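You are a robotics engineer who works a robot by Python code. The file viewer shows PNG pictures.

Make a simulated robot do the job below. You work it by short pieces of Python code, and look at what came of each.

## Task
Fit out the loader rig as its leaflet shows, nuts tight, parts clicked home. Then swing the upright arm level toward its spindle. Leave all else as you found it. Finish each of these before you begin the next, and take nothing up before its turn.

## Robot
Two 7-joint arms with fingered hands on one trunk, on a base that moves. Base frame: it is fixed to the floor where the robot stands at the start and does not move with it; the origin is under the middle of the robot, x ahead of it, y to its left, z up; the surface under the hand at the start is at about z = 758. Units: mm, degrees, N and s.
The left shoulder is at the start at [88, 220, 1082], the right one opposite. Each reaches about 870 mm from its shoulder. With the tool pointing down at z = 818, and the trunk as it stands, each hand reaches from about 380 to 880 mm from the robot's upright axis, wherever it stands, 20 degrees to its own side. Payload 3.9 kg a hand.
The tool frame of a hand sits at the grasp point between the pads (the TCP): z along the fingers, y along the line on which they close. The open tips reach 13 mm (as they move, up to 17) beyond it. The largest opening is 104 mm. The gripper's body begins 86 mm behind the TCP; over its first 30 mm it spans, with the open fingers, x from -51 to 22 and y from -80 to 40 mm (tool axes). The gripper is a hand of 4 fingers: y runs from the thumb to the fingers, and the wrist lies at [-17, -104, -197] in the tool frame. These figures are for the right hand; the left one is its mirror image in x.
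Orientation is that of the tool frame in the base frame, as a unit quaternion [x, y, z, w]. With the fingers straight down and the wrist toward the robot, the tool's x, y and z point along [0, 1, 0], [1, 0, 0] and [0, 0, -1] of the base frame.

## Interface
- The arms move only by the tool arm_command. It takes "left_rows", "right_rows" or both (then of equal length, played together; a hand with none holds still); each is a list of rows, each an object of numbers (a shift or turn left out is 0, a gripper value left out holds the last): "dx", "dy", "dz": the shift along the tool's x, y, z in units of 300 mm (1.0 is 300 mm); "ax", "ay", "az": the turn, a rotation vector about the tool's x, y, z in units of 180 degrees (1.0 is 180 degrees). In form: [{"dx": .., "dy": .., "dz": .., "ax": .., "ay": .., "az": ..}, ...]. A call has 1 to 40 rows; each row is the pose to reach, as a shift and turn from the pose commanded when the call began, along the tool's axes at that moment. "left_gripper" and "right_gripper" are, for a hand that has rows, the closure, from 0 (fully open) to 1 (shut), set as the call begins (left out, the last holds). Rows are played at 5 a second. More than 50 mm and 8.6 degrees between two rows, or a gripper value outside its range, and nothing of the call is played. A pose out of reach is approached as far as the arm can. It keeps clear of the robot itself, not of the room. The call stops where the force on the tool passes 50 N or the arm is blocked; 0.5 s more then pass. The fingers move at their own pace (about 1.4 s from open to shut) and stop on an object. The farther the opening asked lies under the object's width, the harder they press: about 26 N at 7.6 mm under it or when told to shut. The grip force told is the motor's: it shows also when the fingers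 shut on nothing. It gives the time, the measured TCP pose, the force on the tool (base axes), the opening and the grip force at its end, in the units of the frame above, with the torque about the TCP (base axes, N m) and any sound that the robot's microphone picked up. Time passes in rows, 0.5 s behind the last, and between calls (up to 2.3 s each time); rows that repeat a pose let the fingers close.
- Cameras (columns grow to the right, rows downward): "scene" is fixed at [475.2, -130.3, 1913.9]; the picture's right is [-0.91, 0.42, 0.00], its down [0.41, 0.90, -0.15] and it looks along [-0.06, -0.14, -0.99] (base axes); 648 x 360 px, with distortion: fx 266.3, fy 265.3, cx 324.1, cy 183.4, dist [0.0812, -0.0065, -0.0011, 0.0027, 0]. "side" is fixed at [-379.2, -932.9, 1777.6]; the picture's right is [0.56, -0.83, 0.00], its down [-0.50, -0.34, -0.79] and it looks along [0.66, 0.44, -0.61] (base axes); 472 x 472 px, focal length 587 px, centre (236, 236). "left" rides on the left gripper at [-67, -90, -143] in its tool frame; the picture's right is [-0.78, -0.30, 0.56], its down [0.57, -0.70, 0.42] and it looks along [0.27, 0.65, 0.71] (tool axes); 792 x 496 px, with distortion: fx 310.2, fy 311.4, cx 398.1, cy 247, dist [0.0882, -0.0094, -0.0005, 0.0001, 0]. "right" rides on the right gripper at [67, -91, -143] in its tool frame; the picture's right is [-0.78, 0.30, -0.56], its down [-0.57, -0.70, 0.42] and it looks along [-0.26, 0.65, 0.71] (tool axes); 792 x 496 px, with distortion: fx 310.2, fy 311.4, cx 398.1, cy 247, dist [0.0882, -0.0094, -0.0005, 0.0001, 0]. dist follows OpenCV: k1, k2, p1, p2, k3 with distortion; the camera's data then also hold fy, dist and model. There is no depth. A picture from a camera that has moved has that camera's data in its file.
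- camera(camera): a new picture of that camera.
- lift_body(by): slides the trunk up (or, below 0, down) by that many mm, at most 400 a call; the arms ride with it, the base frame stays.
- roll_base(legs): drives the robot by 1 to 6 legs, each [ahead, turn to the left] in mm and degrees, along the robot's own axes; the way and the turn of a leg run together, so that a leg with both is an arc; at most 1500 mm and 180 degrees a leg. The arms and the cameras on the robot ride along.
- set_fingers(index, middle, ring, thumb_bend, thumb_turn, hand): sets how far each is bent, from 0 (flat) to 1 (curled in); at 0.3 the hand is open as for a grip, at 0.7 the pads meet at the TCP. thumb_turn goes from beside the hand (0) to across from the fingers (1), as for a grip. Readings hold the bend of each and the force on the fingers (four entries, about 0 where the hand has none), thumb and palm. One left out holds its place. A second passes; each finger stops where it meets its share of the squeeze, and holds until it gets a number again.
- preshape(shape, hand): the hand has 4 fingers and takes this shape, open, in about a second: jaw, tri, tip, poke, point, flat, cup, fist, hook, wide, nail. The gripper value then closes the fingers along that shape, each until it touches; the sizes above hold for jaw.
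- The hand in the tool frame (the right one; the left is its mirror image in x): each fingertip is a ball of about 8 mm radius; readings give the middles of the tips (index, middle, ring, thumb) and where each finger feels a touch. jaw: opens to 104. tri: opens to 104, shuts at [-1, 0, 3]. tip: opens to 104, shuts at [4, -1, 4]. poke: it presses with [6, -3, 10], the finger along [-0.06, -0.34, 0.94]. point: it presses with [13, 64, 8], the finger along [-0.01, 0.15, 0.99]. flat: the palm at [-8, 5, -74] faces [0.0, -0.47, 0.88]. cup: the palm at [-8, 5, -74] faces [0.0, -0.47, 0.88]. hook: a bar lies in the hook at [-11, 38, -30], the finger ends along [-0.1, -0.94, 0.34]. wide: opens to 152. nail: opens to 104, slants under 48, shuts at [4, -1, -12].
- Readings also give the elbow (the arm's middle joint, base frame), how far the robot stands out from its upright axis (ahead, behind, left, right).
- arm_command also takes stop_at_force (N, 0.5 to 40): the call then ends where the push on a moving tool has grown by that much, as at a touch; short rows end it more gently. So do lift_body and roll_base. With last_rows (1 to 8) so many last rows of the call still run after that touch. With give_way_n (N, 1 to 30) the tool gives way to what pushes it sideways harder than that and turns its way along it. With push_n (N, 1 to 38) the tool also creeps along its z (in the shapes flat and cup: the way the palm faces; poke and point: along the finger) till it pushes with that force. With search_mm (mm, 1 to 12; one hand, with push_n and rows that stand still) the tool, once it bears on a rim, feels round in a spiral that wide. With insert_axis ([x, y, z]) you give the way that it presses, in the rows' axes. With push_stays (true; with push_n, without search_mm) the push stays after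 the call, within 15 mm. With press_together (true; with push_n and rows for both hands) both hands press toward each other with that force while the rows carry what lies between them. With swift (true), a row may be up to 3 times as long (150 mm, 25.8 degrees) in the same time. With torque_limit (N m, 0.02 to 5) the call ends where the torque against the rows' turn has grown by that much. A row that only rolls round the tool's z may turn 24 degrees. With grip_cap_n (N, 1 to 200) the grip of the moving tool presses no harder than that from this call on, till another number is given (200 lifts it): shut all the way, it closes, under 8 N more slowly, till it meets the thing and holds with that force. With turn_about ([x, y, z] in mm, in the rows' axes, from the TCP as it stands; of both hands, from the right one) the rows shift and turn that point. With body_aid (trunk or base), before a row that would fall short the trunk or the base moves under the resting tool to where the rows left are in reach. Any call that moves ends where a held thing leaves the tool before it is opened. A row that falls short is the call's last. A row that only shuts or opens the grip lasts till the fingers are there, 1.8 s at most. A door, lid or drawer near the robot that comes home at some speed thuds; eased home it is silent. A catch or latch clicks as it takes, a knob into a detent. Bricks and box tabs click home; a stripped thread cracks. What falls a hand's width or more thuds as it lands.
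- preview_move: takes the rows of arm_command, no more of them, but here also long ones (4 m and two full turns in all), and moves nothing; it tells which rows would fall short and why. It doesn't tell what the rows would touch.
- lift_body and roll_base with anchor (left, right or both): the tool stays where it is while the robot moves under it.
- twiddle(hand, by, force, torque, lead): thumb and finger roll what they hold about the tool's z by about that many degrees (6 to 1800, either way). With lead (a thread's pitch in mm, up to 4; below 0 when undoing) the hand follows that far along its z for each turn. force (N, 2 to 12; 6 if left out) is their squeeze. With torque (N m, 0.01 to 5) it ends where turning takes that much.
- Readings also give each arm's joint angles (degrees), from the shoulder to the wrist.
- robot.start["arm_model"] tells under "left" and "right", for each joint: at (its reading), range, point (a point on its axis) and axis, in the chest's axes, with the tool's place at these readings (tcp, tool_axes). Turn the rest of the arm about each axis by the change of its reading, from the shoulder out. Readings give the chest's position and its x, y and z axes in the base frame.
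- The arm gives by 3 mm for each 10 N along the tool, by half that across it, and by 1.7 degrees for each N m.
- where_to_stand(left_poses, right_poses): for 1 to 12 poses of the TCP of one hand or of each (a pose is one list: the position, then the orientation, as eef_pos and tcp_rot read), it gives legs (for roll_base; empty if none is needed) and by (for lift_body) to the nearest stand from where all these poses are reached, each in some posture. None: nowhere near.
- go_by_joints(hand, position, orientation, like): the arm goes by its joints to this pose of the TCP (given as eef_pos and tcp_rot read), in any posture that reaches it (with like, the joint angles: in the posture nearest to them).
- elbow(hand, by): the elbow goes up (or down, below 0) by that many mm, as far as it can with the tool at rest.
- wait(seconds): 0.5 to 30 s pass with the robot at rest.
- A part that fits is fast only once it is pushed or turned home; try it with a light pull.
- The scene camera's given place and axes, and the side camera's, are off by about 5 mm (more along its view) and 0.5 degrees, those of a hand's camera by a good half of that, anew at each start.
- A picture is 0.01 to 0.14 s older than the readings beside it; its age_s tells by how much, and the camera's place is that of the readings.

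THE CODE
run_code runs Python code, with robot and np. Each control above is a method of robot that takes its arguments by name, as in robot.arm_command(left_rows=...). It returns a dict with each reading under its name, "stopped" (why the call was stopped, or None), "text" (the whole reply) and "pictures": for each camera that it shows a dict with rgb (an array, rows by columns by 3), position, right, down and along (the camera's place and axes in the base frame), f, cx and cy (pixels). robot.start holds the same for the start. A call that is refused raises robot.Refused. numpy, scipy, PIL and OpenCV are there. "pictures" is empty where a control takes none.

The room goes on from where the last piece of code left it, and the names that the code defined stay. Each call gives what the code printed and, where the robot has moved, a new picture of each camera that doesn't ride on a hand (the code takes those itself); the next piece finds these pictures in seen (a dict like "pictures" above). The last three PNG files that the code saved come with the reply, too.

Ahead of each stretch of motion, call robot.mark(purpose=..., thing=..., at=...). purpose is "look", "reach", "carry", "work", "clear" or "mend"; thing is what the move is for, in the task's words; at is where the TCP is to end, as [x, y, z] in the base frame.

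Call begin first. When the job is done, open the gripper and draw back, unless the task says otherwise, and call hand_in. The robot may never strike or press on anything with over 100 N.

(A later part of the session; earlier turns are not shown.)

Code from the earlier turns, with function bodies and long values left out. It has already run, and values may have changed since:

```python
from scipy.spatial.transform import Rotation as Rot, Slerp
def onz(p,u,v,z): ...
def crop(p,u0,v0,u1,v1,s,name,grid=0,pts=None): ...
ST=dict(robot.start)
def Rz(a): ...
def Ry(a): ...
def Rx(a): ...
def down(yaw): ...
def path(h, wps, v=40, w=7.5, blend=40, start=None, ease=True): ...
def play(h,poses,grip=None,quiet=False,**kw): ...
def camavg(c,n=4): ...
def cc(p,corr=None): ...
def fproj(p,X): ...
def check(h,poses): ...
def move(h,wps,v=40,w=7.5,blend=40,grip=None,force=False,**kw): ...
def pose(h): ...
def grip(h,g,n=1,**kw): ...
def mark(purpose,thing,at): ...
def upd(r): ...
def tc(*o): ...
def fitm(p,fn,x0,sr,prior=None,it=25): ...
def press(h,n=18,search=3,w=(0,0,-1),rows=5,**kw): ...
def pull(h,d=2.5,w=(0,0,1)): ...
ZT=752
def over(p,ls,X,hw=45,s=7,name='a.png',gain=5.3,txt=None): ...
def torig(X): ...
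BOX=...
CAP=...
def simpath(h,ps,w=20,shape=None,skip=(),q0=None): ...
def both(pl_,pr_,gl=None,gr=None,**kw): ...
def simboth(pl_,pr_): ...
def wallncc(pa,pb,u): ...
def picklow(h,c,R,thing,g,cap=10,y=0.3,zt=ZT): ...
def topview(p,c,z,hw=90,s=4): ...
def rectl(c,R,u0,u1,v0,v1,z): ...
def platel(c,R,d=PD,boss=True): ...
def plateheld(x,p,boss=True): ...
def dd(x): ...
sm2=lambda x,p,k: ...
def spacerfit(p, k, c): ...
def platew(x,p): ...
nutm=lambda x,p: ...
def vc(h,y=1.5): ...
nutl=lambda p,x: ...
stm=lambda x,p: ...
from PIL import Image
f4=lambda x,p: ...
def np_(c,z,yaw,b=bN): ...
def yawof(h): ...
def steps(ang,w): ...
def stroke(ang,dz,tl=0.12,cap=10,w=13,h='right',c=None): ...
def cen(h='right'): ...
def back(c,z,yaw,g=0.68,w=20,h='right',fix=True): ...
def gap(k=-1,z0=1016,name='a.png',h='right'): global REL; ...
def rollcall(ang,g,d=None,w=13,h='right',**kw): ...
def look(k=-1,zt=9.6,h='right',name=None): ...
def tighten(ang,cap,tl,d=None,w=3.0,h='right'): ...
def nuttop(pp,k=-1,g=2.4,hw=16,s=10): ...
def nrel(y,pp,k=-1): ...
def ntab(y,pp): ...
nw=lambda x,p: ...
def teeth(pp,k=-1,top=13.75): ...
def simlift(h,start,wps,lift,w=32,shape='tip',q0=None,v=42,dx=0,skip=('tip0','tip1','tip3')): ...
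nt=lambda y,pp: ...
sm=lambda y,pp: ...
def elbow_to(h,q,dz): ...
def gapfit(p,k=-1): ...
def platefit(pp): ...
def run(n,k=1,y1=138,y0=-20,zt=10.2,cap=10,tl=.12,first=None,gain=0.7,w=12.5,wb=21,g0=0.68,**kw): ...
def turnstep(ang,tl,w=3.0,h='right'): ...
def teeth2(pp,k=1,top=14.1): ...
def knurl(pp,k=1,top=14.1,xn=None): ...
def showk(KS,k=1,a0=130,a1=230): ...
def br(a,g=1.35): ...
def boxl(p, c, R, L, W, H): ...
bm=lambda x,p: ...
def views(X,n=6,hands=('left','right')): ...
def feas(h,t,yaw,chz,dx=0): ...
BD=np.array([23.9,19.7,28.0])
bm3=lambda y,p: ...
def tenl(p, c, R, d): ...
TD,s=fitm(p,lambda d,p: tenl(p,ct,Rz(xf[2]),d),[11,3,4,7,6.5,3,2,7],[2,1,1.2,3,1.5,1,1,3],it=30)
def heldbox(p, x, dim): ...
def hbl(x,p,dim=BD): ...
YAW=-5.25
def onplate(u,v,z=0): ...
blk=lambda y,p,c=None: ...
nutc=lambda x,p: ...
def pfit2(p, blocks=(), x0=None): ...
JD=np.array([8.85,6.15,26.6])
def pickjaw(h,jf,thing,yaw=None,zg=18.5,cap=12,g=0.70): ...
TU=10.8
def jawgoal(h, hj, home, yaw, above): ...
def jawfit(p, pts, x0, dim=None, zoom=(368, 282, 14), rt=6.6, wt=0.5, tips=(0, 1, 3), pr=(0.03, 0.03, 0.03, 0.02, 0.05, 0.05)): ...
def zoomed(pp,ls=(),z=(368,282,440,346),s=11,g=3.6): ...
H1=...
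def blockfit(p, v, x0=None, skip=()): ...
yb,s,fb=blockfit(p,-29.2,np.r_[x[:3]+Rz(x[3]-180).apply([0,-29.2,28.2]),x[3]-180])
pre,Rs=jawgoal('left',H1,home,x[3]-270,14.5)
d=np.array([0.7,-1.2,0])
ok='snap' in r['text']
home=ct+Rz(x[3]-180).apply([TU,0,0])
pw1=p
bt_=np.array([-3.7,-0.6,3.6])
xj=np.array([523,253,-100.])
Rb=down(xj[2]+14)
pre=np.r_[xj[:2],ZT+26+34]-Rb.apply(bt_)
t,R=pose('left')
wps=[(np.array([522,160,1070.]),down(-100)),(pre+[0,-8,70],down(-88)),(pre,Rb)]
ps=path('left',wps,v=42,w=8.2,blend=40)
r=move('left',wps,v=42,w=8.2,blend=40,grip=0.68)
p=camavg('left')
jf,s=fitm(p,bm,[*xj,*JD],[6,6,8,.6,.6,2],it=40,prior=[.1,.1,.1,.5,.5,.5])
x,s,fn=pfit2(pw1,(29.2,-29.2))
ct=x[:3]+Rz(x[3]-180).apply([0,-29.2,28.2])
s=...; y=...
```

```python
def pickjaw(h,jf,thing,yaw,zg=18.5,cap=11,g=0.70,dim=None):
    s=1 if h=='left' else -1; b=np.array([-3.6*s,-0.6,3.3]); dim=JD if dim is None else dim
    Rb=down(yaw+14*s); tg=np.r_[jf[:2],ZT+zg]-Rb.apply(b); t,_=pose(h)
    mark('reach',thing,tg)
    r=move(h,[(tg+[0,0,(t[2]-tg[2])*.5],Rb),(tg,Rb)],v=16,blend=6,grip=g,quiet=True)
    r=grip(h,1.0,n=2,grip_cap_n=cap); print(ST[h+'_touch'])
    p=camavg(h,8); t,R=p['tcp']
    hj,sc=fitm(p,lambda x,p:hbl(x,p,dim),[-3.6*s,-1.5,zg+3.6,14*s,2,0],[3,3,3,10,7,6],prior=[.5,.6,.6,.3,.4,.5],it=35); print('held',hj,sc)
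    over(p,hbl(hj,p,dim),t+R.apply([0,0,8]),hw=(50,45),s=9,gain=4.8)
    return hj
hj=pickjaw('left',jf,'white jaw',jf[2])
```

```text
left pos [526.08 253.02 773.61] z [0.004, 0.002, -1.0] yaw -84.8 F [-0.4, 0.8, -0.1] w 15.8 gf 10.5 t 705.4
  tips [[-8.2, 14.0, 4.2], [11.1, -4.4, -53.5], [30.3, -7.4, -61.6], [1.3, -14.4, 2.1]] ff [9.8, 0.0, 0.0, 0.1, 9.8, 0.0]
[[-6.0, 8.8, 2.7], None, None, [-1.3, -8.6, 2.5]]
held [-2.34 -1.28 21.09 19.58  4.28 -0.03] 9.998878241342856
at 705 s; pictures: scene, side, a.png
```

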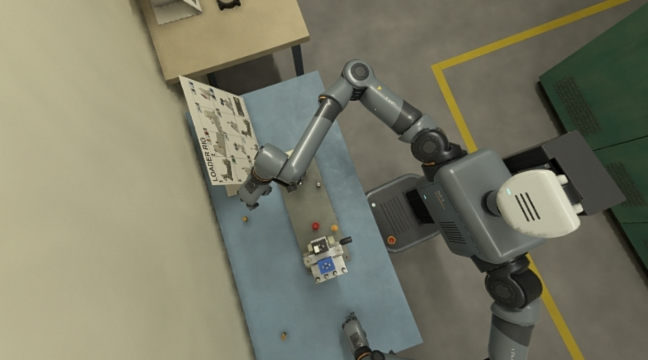

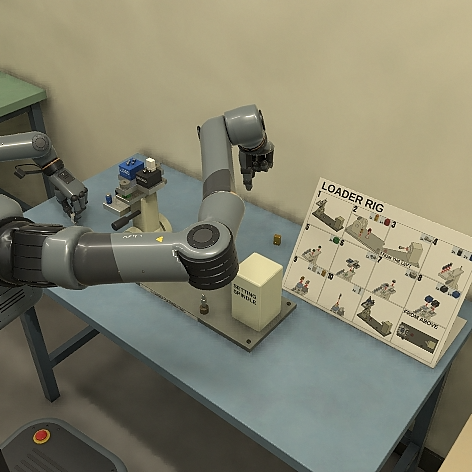

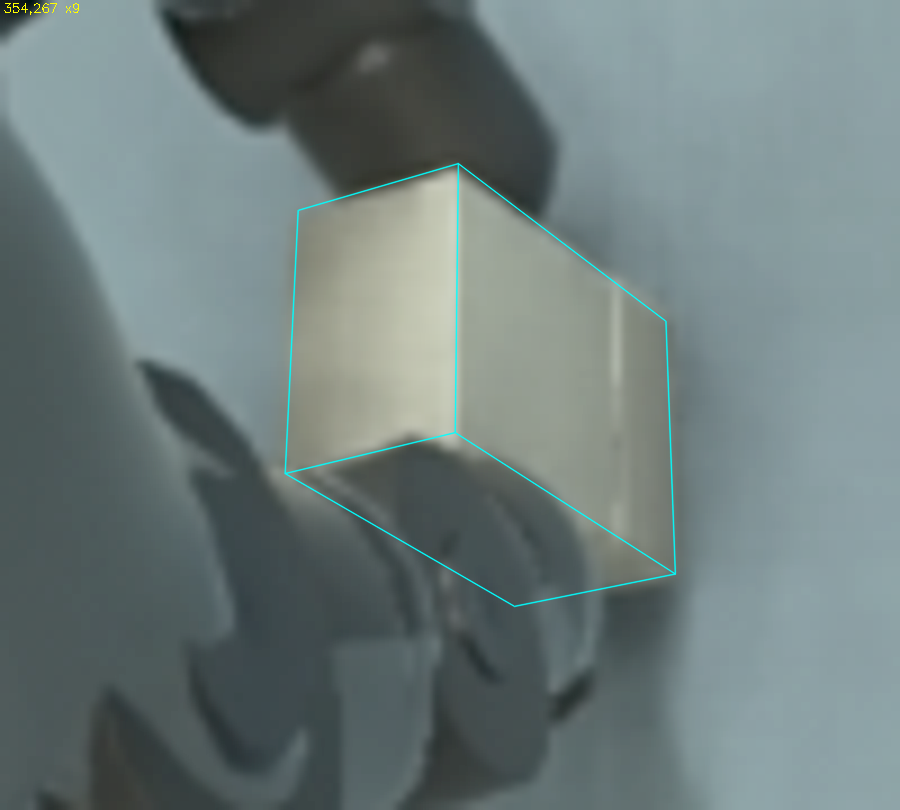

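```python
def carryjaw(h,hj,u,v,yaw,thing,via,above=19,dim=None):
    dim=JD if dim is None else dim
    t,R=pose(h); pre,Rs=jawgoal(h,hj,onplate(u,v,28.2),yaw,above)
    mark('carry',thing,pre)
    wps=[(t+[0,0,70],R)]+via(pre,Rs)+[(pre+[0,0,20],Rs),(pre,Rs)]
    ps=path(h,wps,v=42,w=7.5,blend=25); simpath(h,ps,18,'tip',skip=('table',))
    r=move(h,wps,v=42,w=7.5,blend=25)
    return measurejaw(h,hj,u,v,yaw,dim)
def measurejaw(h,hj,u,v,yaw,dim=None):
    dim=JD if dim is None else dim
    p=camavg(h,8); t,R=p['tcp']; T=p['tips']; m=(T[0]+T[3])/2
    def conv(y):
        Rl=Rot.from_euler('xyz',[y[4],y[5],y[3]],degrees=True); return np.r_[m+Rl.apply([y[0],y[1],y[2]]),y[3:]]
    Rl=Rot.from_euler('xyz',[hj[4],hj[5],hj[3]],degrees=True); l=Rl.inv().apply(hj[:3]-m)
    y,s=fitm(p,lambda y,p:hbl(conv(y),p,dim),[l[0],0,l[2],*hj[3:]],[2.5,1.5,4,8,7,7],prior=[.3,1.2,.2,.3,.3,.3],it=40); h2=conv(y); print('held',h2,round(s,1),'rel pinch',y[:3])
    x,s,fn=pfit2(p,(29.2,-29.2)); ct=x[:3]+Rz(x[3]-180).apply([0,v,28.2])
    yb,s2,fb=blockfit(p,v,np.r_[ct,x[3]-180],skip=(-1,1)); print('plate',x,round(s,1),'block',yb,round(s2,1),'rel',yb[:3]-ct)
    home=yb[:3]+Rz(x[3]-180).apply([u,0,0]); print('jaw rel home',heldbox(p,h2,dim)[0]-home)
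    over(p,hbl(h2,p,dim)+fb(yb,p)+[rectl(yb[:3],Rz(yb[3]),k*TU-2.2,k*TU+2.2,-3.7,3.7,9) for k in(-1,1)],t+R.apply([0,0,25]),hw=(75,65),s=6.5,gain=4.2)
    return h2,home,x[3]-180
h2,home,yw=carryjaw('left',hj,-TU,-29.2,YAW-90,'white jaw',lambda pre,Rs:[(np.array([515,160,1085.]),down(-80)),(pre+[3,45,30],Rs)])
```

```text
sim left 16 rows [(10, 'tip0', 'w1', 15), (13, 'tip3', 'w1', 15), (41, 'f0', 'w1', 13)] margin 31 [79, 46, -49, 110, 95, -69, 4]
left pos [ 509.02  -72.27 1080.55] z [-0.011, -0.076, -0.997] yaw -75.4 F [0.2, 0.7, -0.1] w 15.9 gf 11.0 t 709.1
  q [78.0, 45.0, -47.0, 109.0, 94.0, -71.0, 4.0]
held [-3.05 -1.04 21.39 14.53  4.93  0.17] 12.0 rel pinch [ 0.72  0.16 18.45]
plate [ 518.22  -44.77 1012.92  174.77] 10.6 block [ 515.56  -74.97 1041.08   -5.1 ] 9.7 rel [-0.   -1.12 -0.04]
jaw rel home [ 0.77  0.35 18.16]
at 709 s; pictures: scene, side, a.png
```

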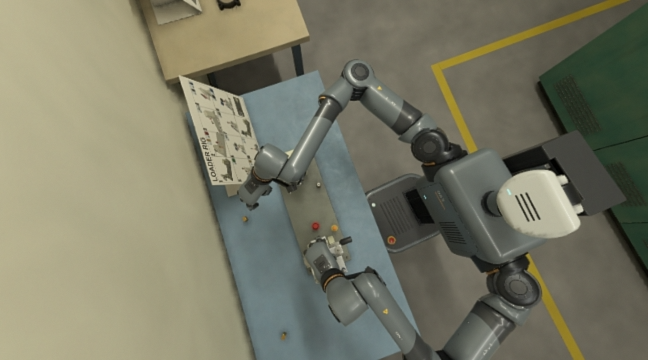

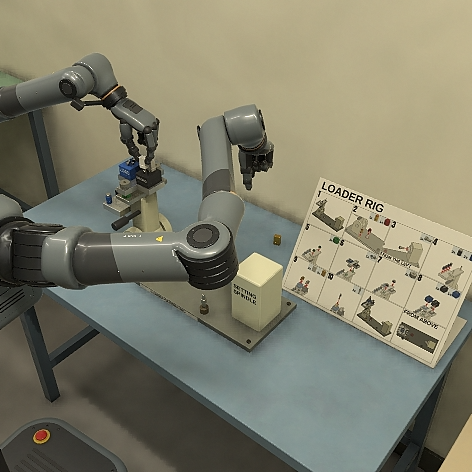

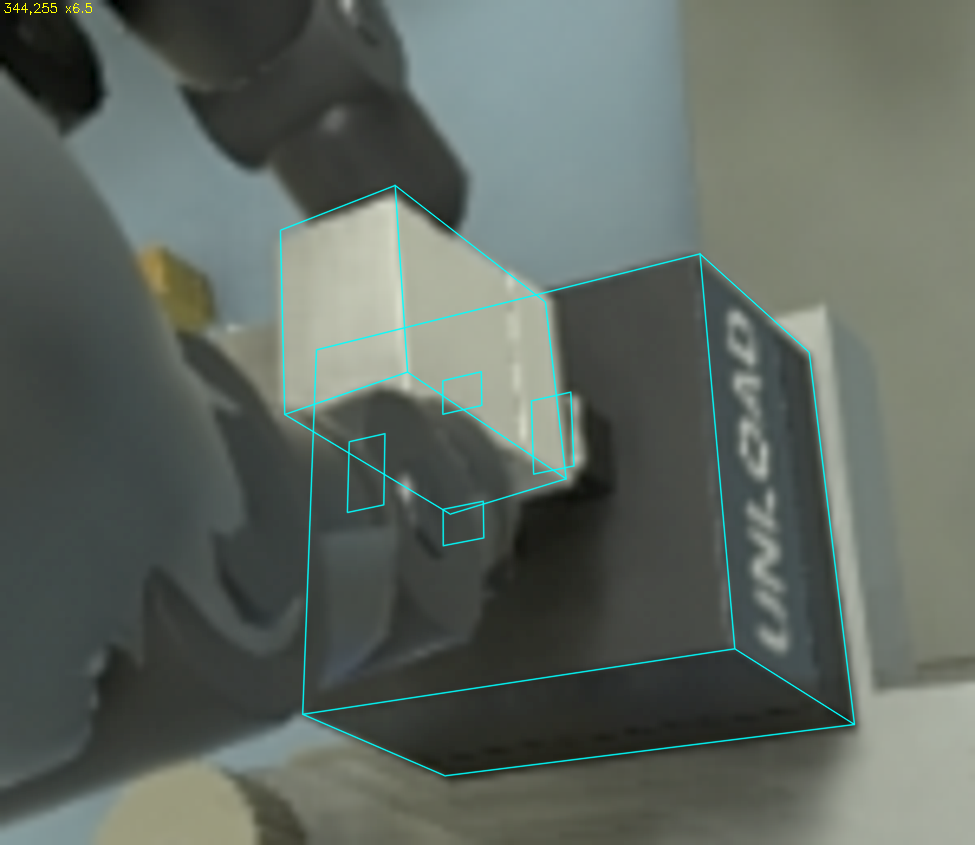

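```python
def seatjaw(h,h2,home,yaw,thing,n=13,search=2.5,above=11.5,pl=4.4):
    pre,Rs=jawgoal(h,h2,home,yaw,above); t,R=pose(h)
    mark('carry',thing,pre)
    r=move(h,[(pre+[0,0,(t[2]-pre[2])*.4],Rs),(pre,Rs)],v=8,w=4,blend=2,quiet=True)
    mark('work',thing,pre-[0,0,above-2])
    r=press(h,n,search); ok='snap' in r['text']; t,R=pose(h); print('  rel home',t+R.apply(h2[:3])-home)
    if ok: pull(h,pl)
    p=camavg(h,6); t,R=p['tcp']; x,s,fn=pfit2(p,(29.2,-29.2))
    over(p,fn(x,p),t+R.apply([0,0,15]),hw=(85,72),s=5.5,gain=4.2)
    return ok
h2[3]=15.5
ok=seatjaw('left',h2,home,yw-90,'white jaw'); print(ok)
```

```text
left pos [ 509.23  -73.02 1062.73] z [-0.008, -0.08, -0.997] yaw -79.8 F [-1.7, 0.4, 2.4] w 15.2 gf 11.1 t 712.4
  > the left tool went since the first touch: [0.2, -1.0, -1.0]
  > heard: snap
  > stopped in row 5 (left hand): it sank and bears again, or is held from two sides; the commanded pose is now the measured one
  moved [  0.34   0.5  -10.94] ff [10.3, 0.0, 0.0, 0.0, 10.6, 0.1] meanF [0.23, 0.61, 4.85]
  rel home [ 1.08 -0.26  0.32]
left pos [ 508.19  -74.08 1063.81] z [-0.009, -0.076, -0.997] yaw -79.9 F [-1.3, 1.3, -3.2] w 14.6 gf 11.1 t 713.3
  pull: moved 1.1 of 4.4, force 3.2 [-0.9  -0.42 -3.16]
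True
at 713 s; pictures: scene, side, a.png
```

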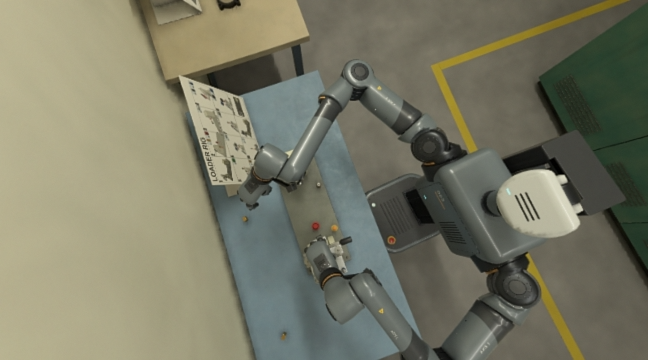

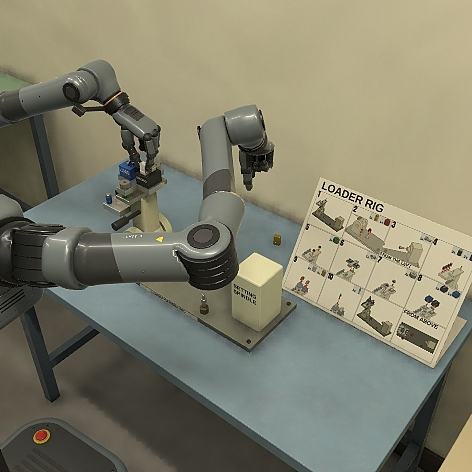

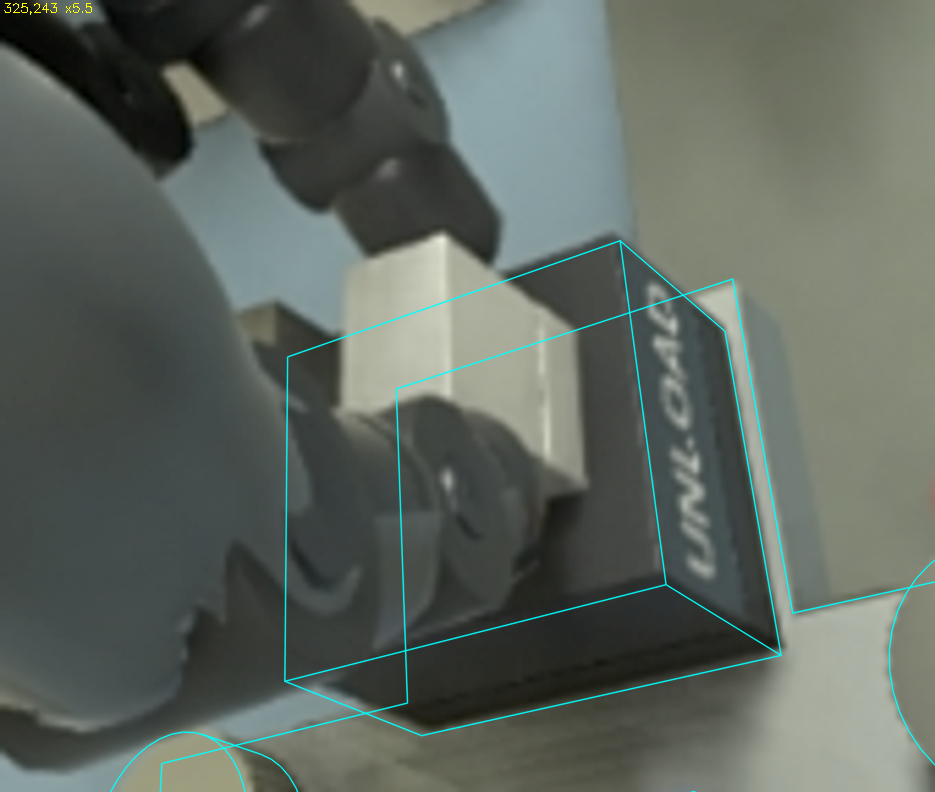

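```python
BOX['w2']=(-17.2,-4.6,-38,-20,1040,1068); CAP['leaf']=(np.array([617,-402,756.]),np.array([762,-414,1016.]),4)
t,R=pose('left'); tr,Rr=pose('right')
wl=[(t+[0,1,26],R),(t+[5,25,46],down(-76)),(np.array([610,140,1080.]),down(-35)),(np.array([700,185,900.]),down(35))]
pl_=[(t,R)]+path('left',wl,v=42,w=8.2,blend=25)
xj=np.array([770.4,-299,9.5]); Rb=down(xj[2]-18); pre=np.r_[xj[:2],ZT+26+34]-Rb.apply([3.6,-.6,3.3])
pr_=path('right',[(pre+[-20,4,75],down(-3)),(pre,Rb)],v=28,w=7,blend=35)
simpath('left',pl_,32,'tip',skip=('table',)); simpath('right',pr_,32,'tip',skip=('table',)); print(len(pl_),len(pr_),check('left',pl_),check('right',pr_))
for dx in(40,55,70): print(dx,feas('left',[800,190,774],61,1128,dx),feas('left',onplate(-11,29,70),-80,1128,dx))
```

```text
sim left 18 rows [(3, 'tip3', 'w2', 0), (7, 'tip3', 'blackT', 0), (12, 'tip0', 'w2', 1)] margin 33 [74, 51, -77, 90, 49, -81, 95]
sim right 11 rows [(57, 'palm', 'leaf', 6), (58, 'hub', 'leaf', 9), (62, 'f2', 'leaf', 4)] margin 38 [60, 47, -64, 62, 52, -50, 46]
18 11 True True
40 (np.float64(24.39275913575792), array([ 71.16,  11.99, -75.35,  26.39,  43.99, -74.61,  99.92])) (np.float64(25.09358138978463), array([ 68.25,  48.67, -35.78, 118.91,  95.28, -81.57,   1.41]))
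55 (np.float64(33.70312320507891), array([ 65.8 ,  18.55, -67.6 ,  41.43,  35.08, -81.3 , 103.02])) (np.float64(21.969742947273943), array([ 67.58,  49.67, -35.2 , 122.03,  95.5 , -81.32,   3.51]))
70 (np.float64(30.052275817442506), array([ 63.17,  22.99, -67.04,  51.11,  33.97, -84.95, 105.79])) (np.float64(18.937729097362563), array([ 66.95,  50.58, -34.57, 125.06,  95.71, -81.11,   5.6 ]))
at 713 s; pictures: scene, side
```

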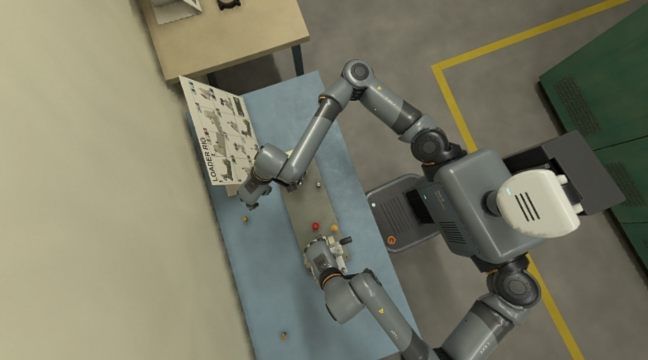

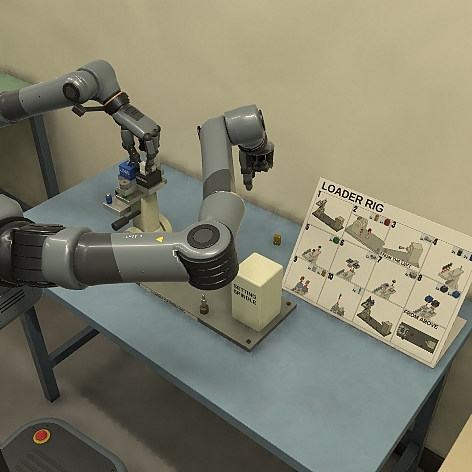

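```python
mark('reach','gold jaw',pre-[0,0,40])
pr2_=[(tr,Rr)]+path('right',[(pre+[-20,4,75],down(-3)),(pre,Rb)],v=18,w=7,blend=35)
r=both(pl_,pr2_,0.70,0.73)
p=camavg('right')
jf,s=fitm(p,bm,[770.4,-299,99.5,*JD],[6,6,8,.6,.6,2.5],it=40,prior=[.1,.1,.1,.5,.5,.3]); print(jf,s)
over(p,bm(jf,p),np.r_[jf[:2],765],hw=(50,45),s=8,gain=4.5)
```

```text
left pos [701.2  186.96 902.28] z [0.001, -0.002, -1.0] yaw 35.0 F [-0.1, -0.2, -0.6] w 30.2 gf 0.1 t 719.0
right pos [ 770.1  -301.77  814.87] z [0.0, 0.0, -1.0] yaw -8.6 F [-0.1, -0.2, 0.6] w 24.6 gf 0.0 t 719.0
  q [66.0, 47.0, -65.0, 88.0, 42.0, -86.0, 89.0] [59.0, 47.0, -63.0, 62.0, 52.0, -50.0, 46.0]
[ 769.25 -298.57  101.29    8.73    6.23   25.88] 14.482410317388139
at 719 s; pictures: scene, side, a.png
```

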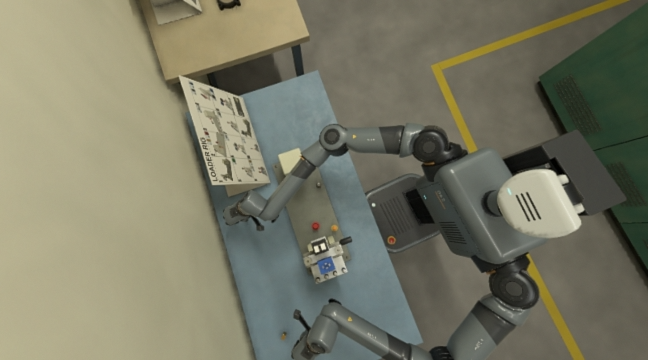

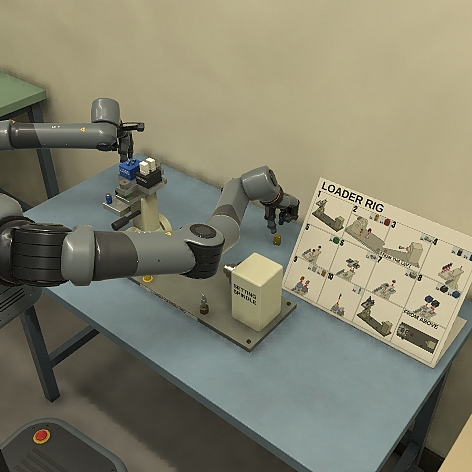

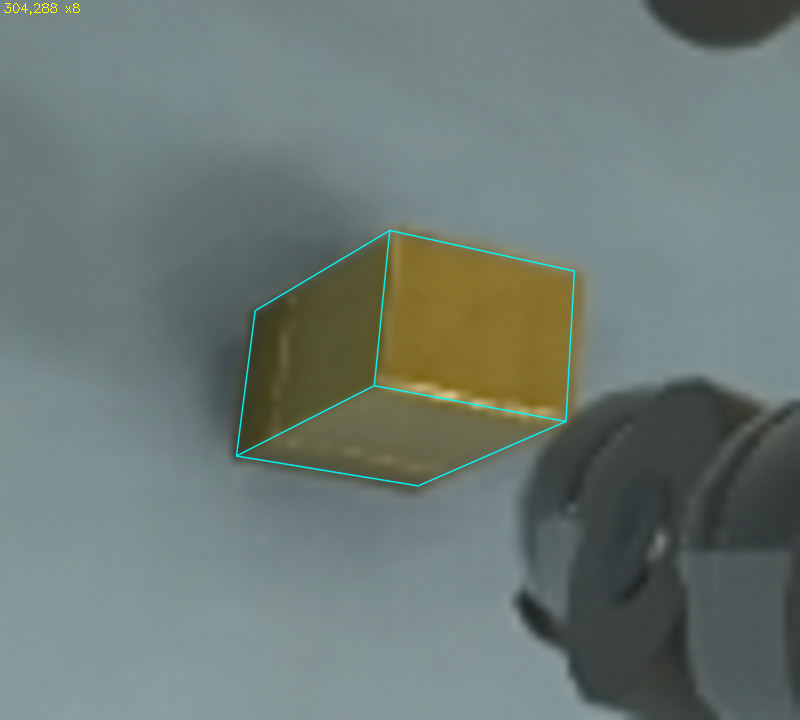

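```python
JS=np.array([6.15,8.85,26.6])
hj=pickjaw('right',jf,'gold jaw',jf[2]-90-4,zg=19.5,g=0.75,dim=JS)
```

```text
right pos [ 769.63 -301.8   775.73] z [-0.002, 0.0, -1.0] yaw -6.8 F [0.5, 1.2, -0.3] w 5.5 gf 11.2 t 721.9
  tips [[6.7, 7.8, 4.9], [-10.5, -3.1, -53.3], [-29.3, -6.3, -60.9], [-1.6, -12.7, 2.1]] ff [10.5, 0.0, 0.0, 0.1, 10.4, 0.0]
[[4.6, 2.9, 3.2], None, None, [0.0, -7.7, 3.3]]
held [  1.34  -3.28  23.07 -27.9    3.73   1.75] 10.725925956544332
at 722 s; pictures: scene, side, a.png
```

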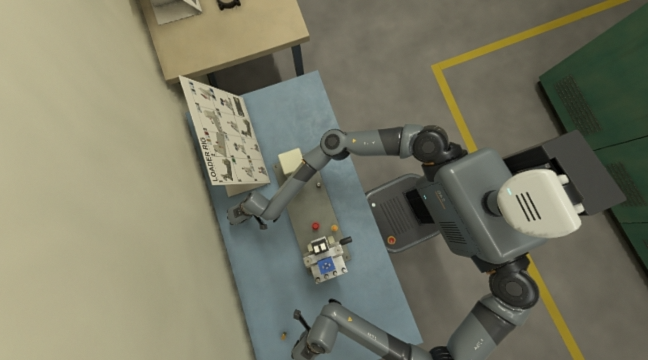

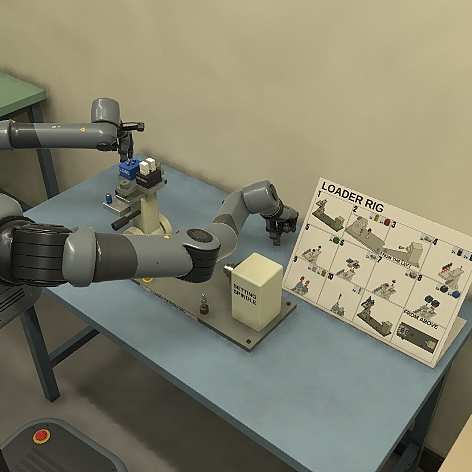

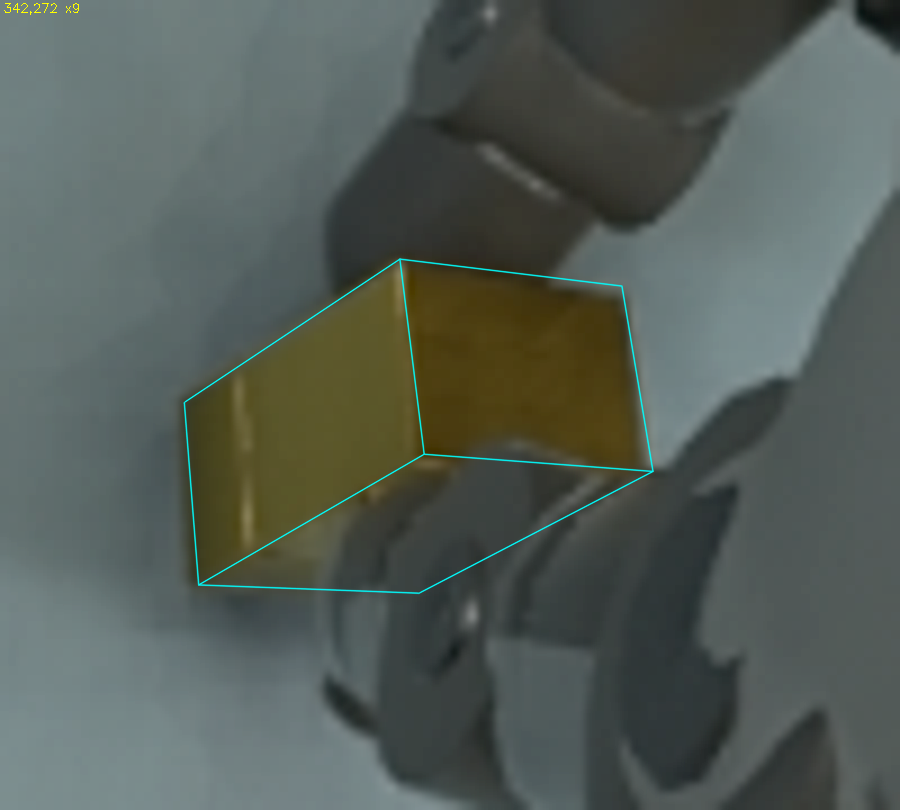

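```python
hj[3]=-26.5
pre,Rs=jawgoal('right',hj,onplate(TU,29.2,28.2),YAW,19); t,R=pose('right')
via=lambda pre,Rs:[(np.array([690,-190,1050.]),down(-18)),(pre+[45,-22,28],Rs)]
wps=[(t+[0,0,70],R)]+via(pre,Rs)+[(pre+[0,0,20],Rs),(pre,Rs)]
ps=path('right',wps,v=42,w=7.5,blend=25); simpath('right',ps,12,'tip',skip=('table',)); print(check('right',ps)); simboth([pose('left')]*len(ps),ps)
print([torig((a+b.apply(hj[:3]))[None])[0].round().tolist() for a,b in ps[7:]])
```

```text
sim right 16 rows [(20, 'tip3', 'blueT', 15), (24, 'tip0', 'blueT', 15), (47, 'tip3', 'w1', 13)] margin 16 [119, 50, -92, 118, 83, -94, 120]
True
between arms 87 at 15 of 16
[[187.0, -134.0, 1011.0], [167.0, -112.0, 1033.0], [142.0, -84.0, 1045.0], [117.0, -56.0, 1058.0], [92.0, -28.0, 1070.0], [67.0, -1.0, 1082.0], [36.0, 19.0, 1083.0], [10.0, 28.0, 1073.0], [10.0, 28.0, 1059.0]]
at 722 s; pictures: scene, side
```

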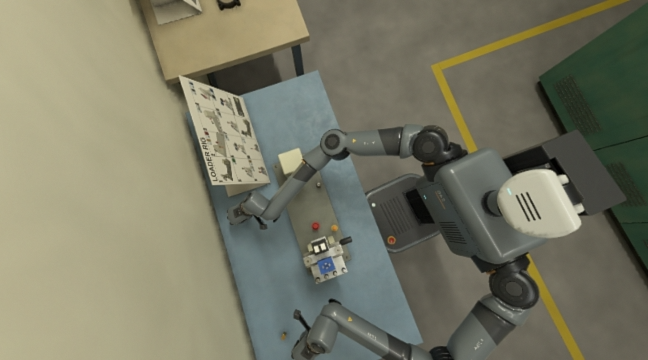

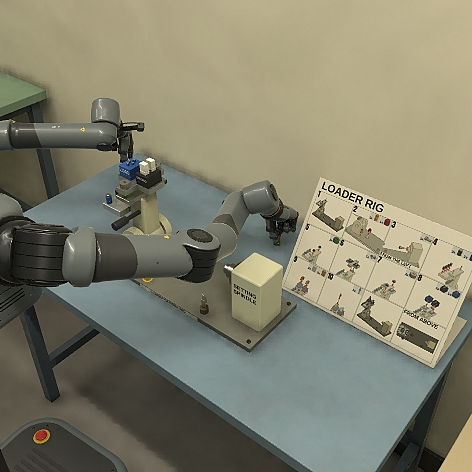

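```python
h2,home,yw=carryjaw('right',hj,TU,29.2,YAW,'gold jaw',via,dim=JS)
```

```text
sim right 16 rows [(20, 'tip3', 'blueT', 15), (25, 'tip0', 'blueT', 15), (46, 'tip3', 'w1', 12)] margin 16 [119, 50, -92, 118, 83, -94, 120]
right pos [ 714.77 -225.97  984.32] z [0.005, 0.003, -1.0] yaw -14.4 F [0.6, 0.0, 0.7] w 0.0 gf 9.1 t 724.0
  > heard: thud
  > stopped in row 8 (right hand): the held thing left the tool; the commanded pose is now the measured one
  q [68.0, 58.0, -58.0, 91.0, 53.0, -77.0, 63.0]
Traceback (most recent call last):
  File "code217", line 1, in <module>
    h2,home,yw=carryjaw('right',hj,TU,29.2,YAW,'gold jaw',via,dim=JS)
               ~~~~~~~~^^^^^^^^^^^^^^^^^^^^^^^^^^^^^^^^^^^^^^^^^^^^^^
  File "code211", line 7, in carryjaw
    r=move(h,wps,v=42,w=7.5,blend=25)
  File "code18", line 13, in move
    if r['stopped'] and 'stop_at_force' not in kw: raise RuntimeError('stopped')
                                                   ^^^^^^^^^^^^^^^^^^^^^^^^^^^^^
RuntimeError: stopped
at 725 s; pictures: scene, side
```

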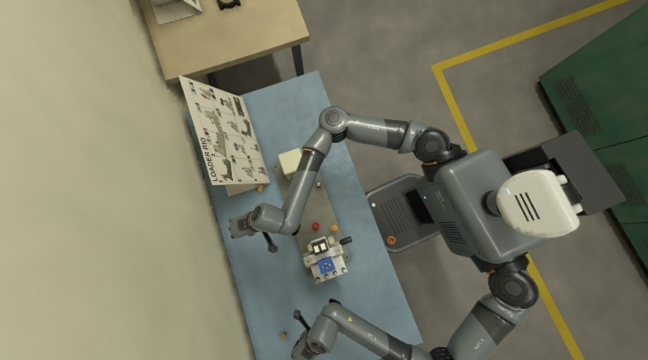

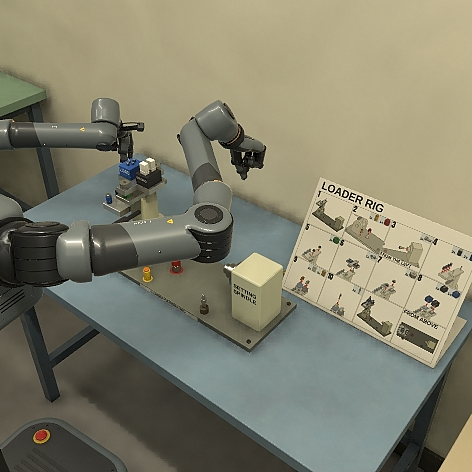

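```python
sc=camavg('scene',8); sd=camavg('side',8); p=camavg('right',4); pl=camavg('left',4)
Image.fromarray(np.hstack([br(crop(sc,215,150,315,240,8,None,grid=10),1.3),br(crop(sd,245,215,345,305,8,None,grid=10),1.3)])).save('a.png')
Image.fromarray(np.vstack([br(p['rgb'],1.2),br(pl['rgb'],1.2)])).save('b.png')
print(onz(cc(sc),261,188,760))
```

```text
[ 657.56 -393.15  760.  ]
at 732 s; pictures: a.png, b.png
```

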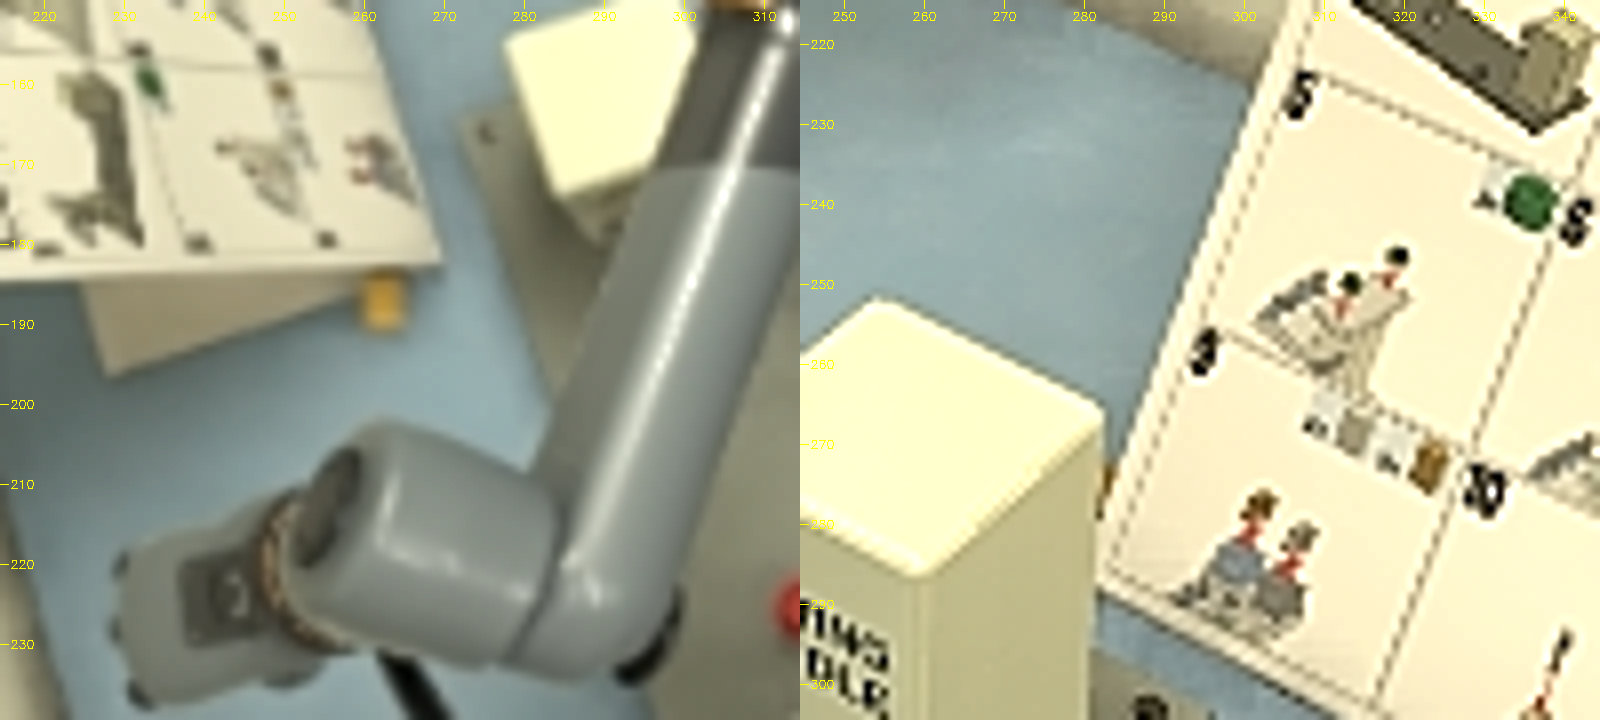

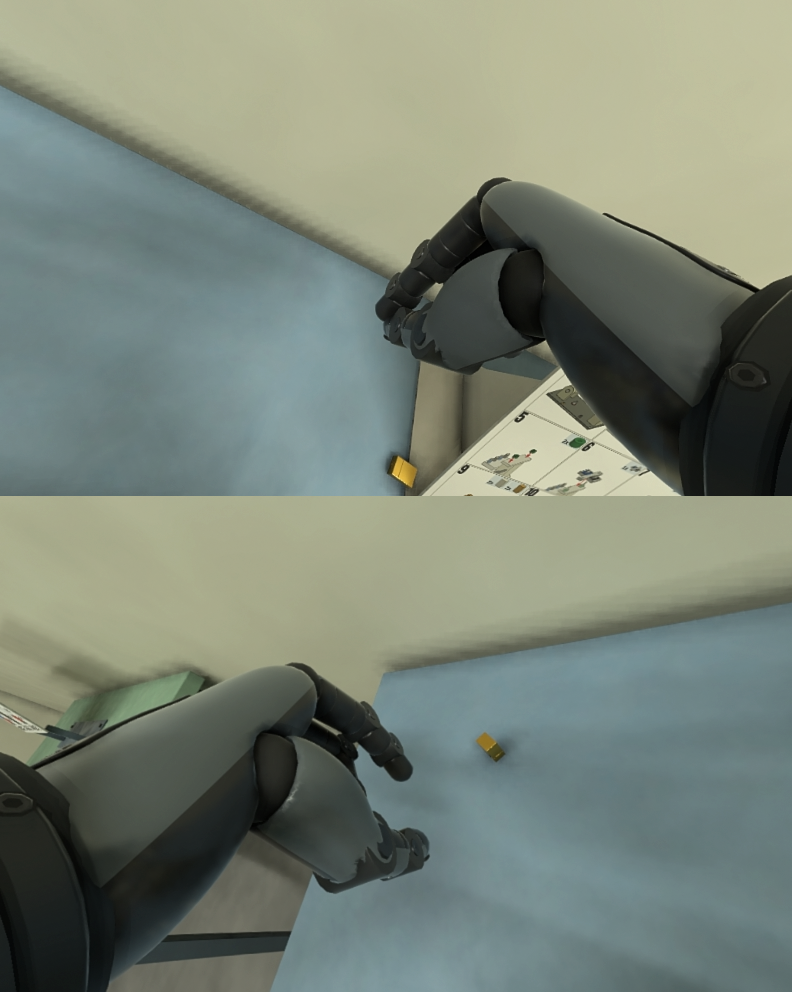

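```python
pF=camavg('right',10)
Image.fromarray(br(crop(pF,350,416,470,496,10,None,grid=10),1.5)).save('a.png')
Image.fromarray(br(crop(pF,330,300,640,496,4,None,grid=20),1.5)).save('b.png')
print(tc((pF,402,470),(sc,262.2,187.2)))
```

```text
(array([ 648.85, -393.78,  757.35]), [3.1, 3.1])
at 732 s; pictures: a.png, b.png
```

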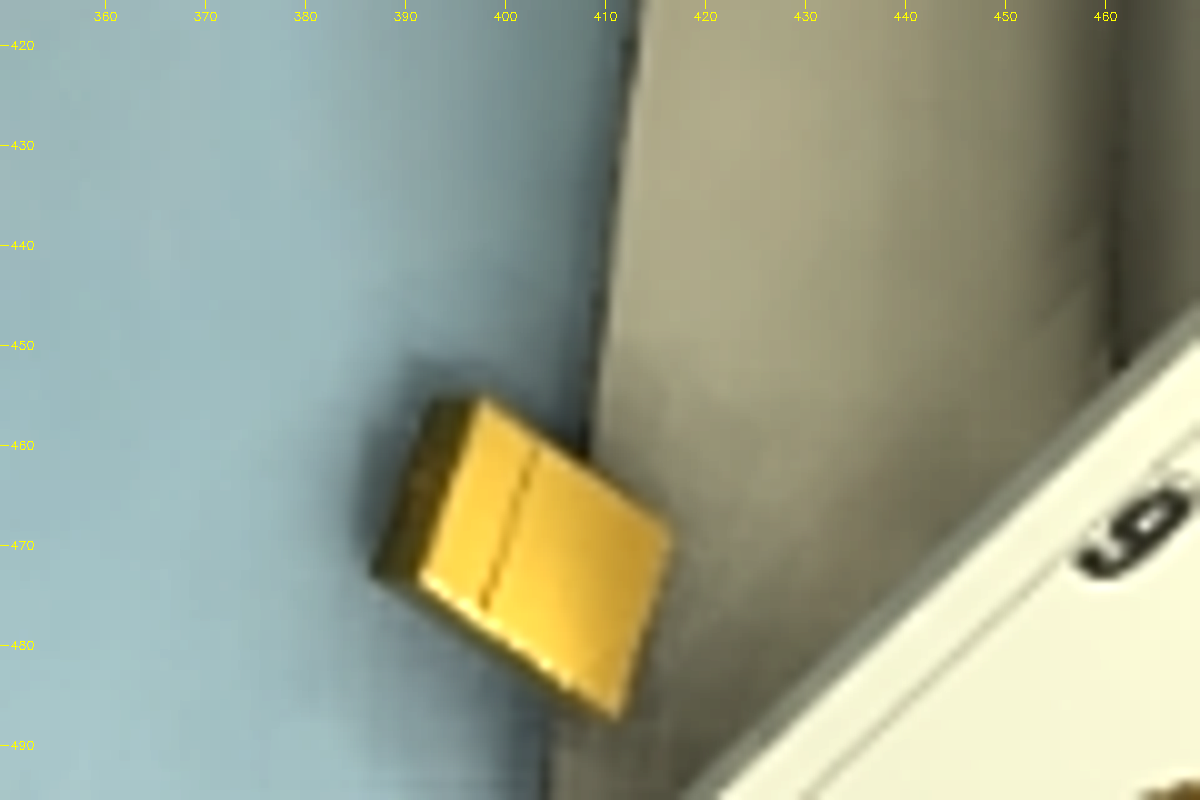

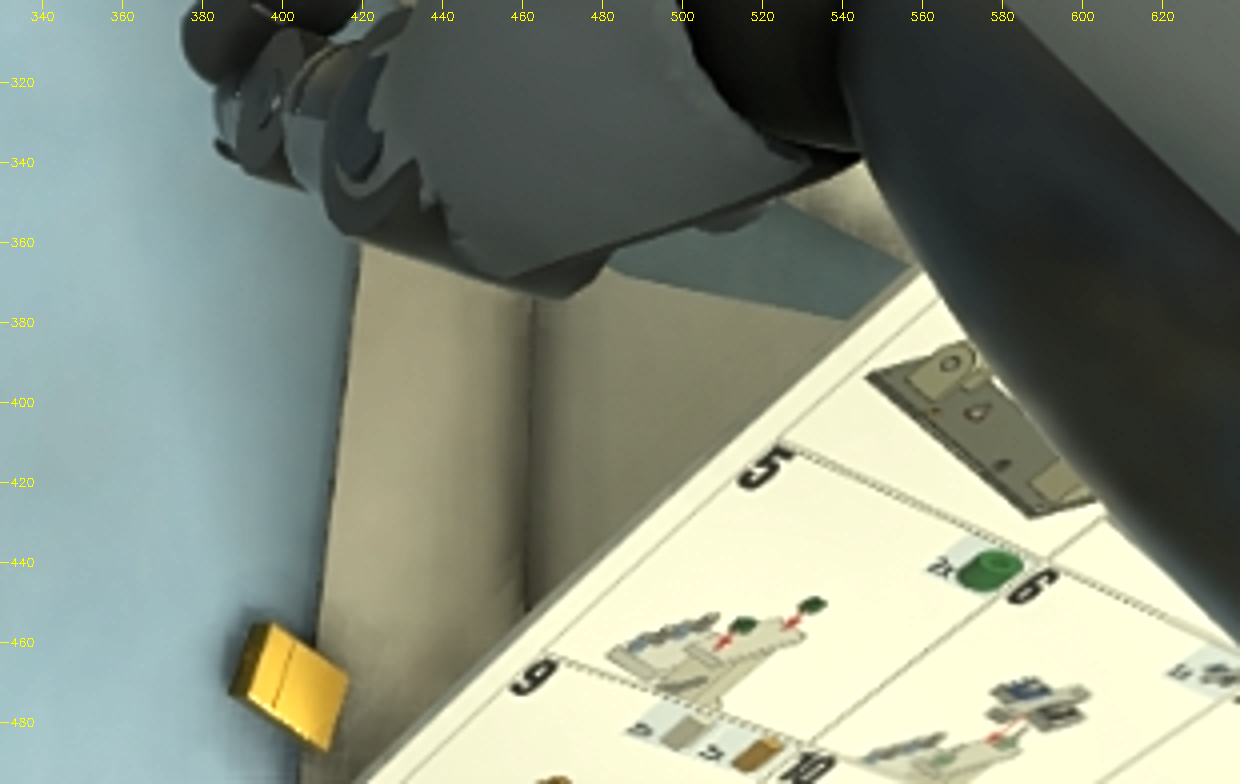

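```python
def lying(y):
    # y: middle xyz, heading of the socket->top direction, its rise, roll
    R=Rz(y[3])*Ry(-y[4])*Rx(y[5])*Rot.from_matrix(np.array([[0,0,1],[1,0,0],[0,1,0.]]))   # jaw x (17.7) sideways, jaw y (12.3) up, jaw z along
    return np.array(y[:3])-R.apply([0,0,13.3]),R
def lyl(y,p):
    c,R=lying(y); return boxl(p,c,R,*JD)+[np.array([c+R.apply([k*JD[0],JD[1],6]) for k in(-1,1)])]
for z0 in (759,760.5):
    yl,s=fitm(pF,lambda y,p: lyl(np.r_[y[:2],z0,y[2:]],p),[650,-393,-90,6,0],[9,9,25,10,5],prior=[.05,.05,.05,.3,.8],it=50); yl=np.r_[yl[:2],z0,yl[2:]]; print(yl,s)
c,R=lying(yl); print('socket',c,'top',c+R.apply([0,0,26.6]))
q=cc(pF)
print('foot edge',onz(q,413.3,416,755),onz(q,404.7,494,755),onz(q,419.5,362,755))
print('rib foot',onz(q,461.5,450,755),onz(q,462,376,755))
for X in([617,-402,756],[650,-404.7,815],[700,-409,905]): print(X,fproj(q,np.array(X,float)))
over(pF,lyl(yl,pF)+[np.array([[617,-402,756],[650,-404.7,815],[700,-409,905],[762,-414,1016]],float)],yl[:3]+[25,-15,0],hw=(70,50),s=8,gain=4.5)
```

```text
[ 644.88 -391.39  759.   -109.92    5.08   -0.03] 14.894006145280148
[ 644.94 -390.5   760.5  -110.1     5.9     0.17] 14.88645573049315
socket [ 649.49 -378.08  759.13] top [ 640.39 -402.92  761.87]
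foot edge [ 700.83 -406.33  755.  ] [ 625.77 -399.77  755.  ] [ 768.22 -412.4   755.  ]
rib foot [ 674.6  -488.21  755.  ] [ 766.73 -494.27  755.  ]
[617, -402, 756] [[406.26 505.06]]
[650, -404.7, 815] [[443.29 469.88]]
[700, -409, 905] [[509.36 409.94]]
at 732 s; pictures: a.png
```

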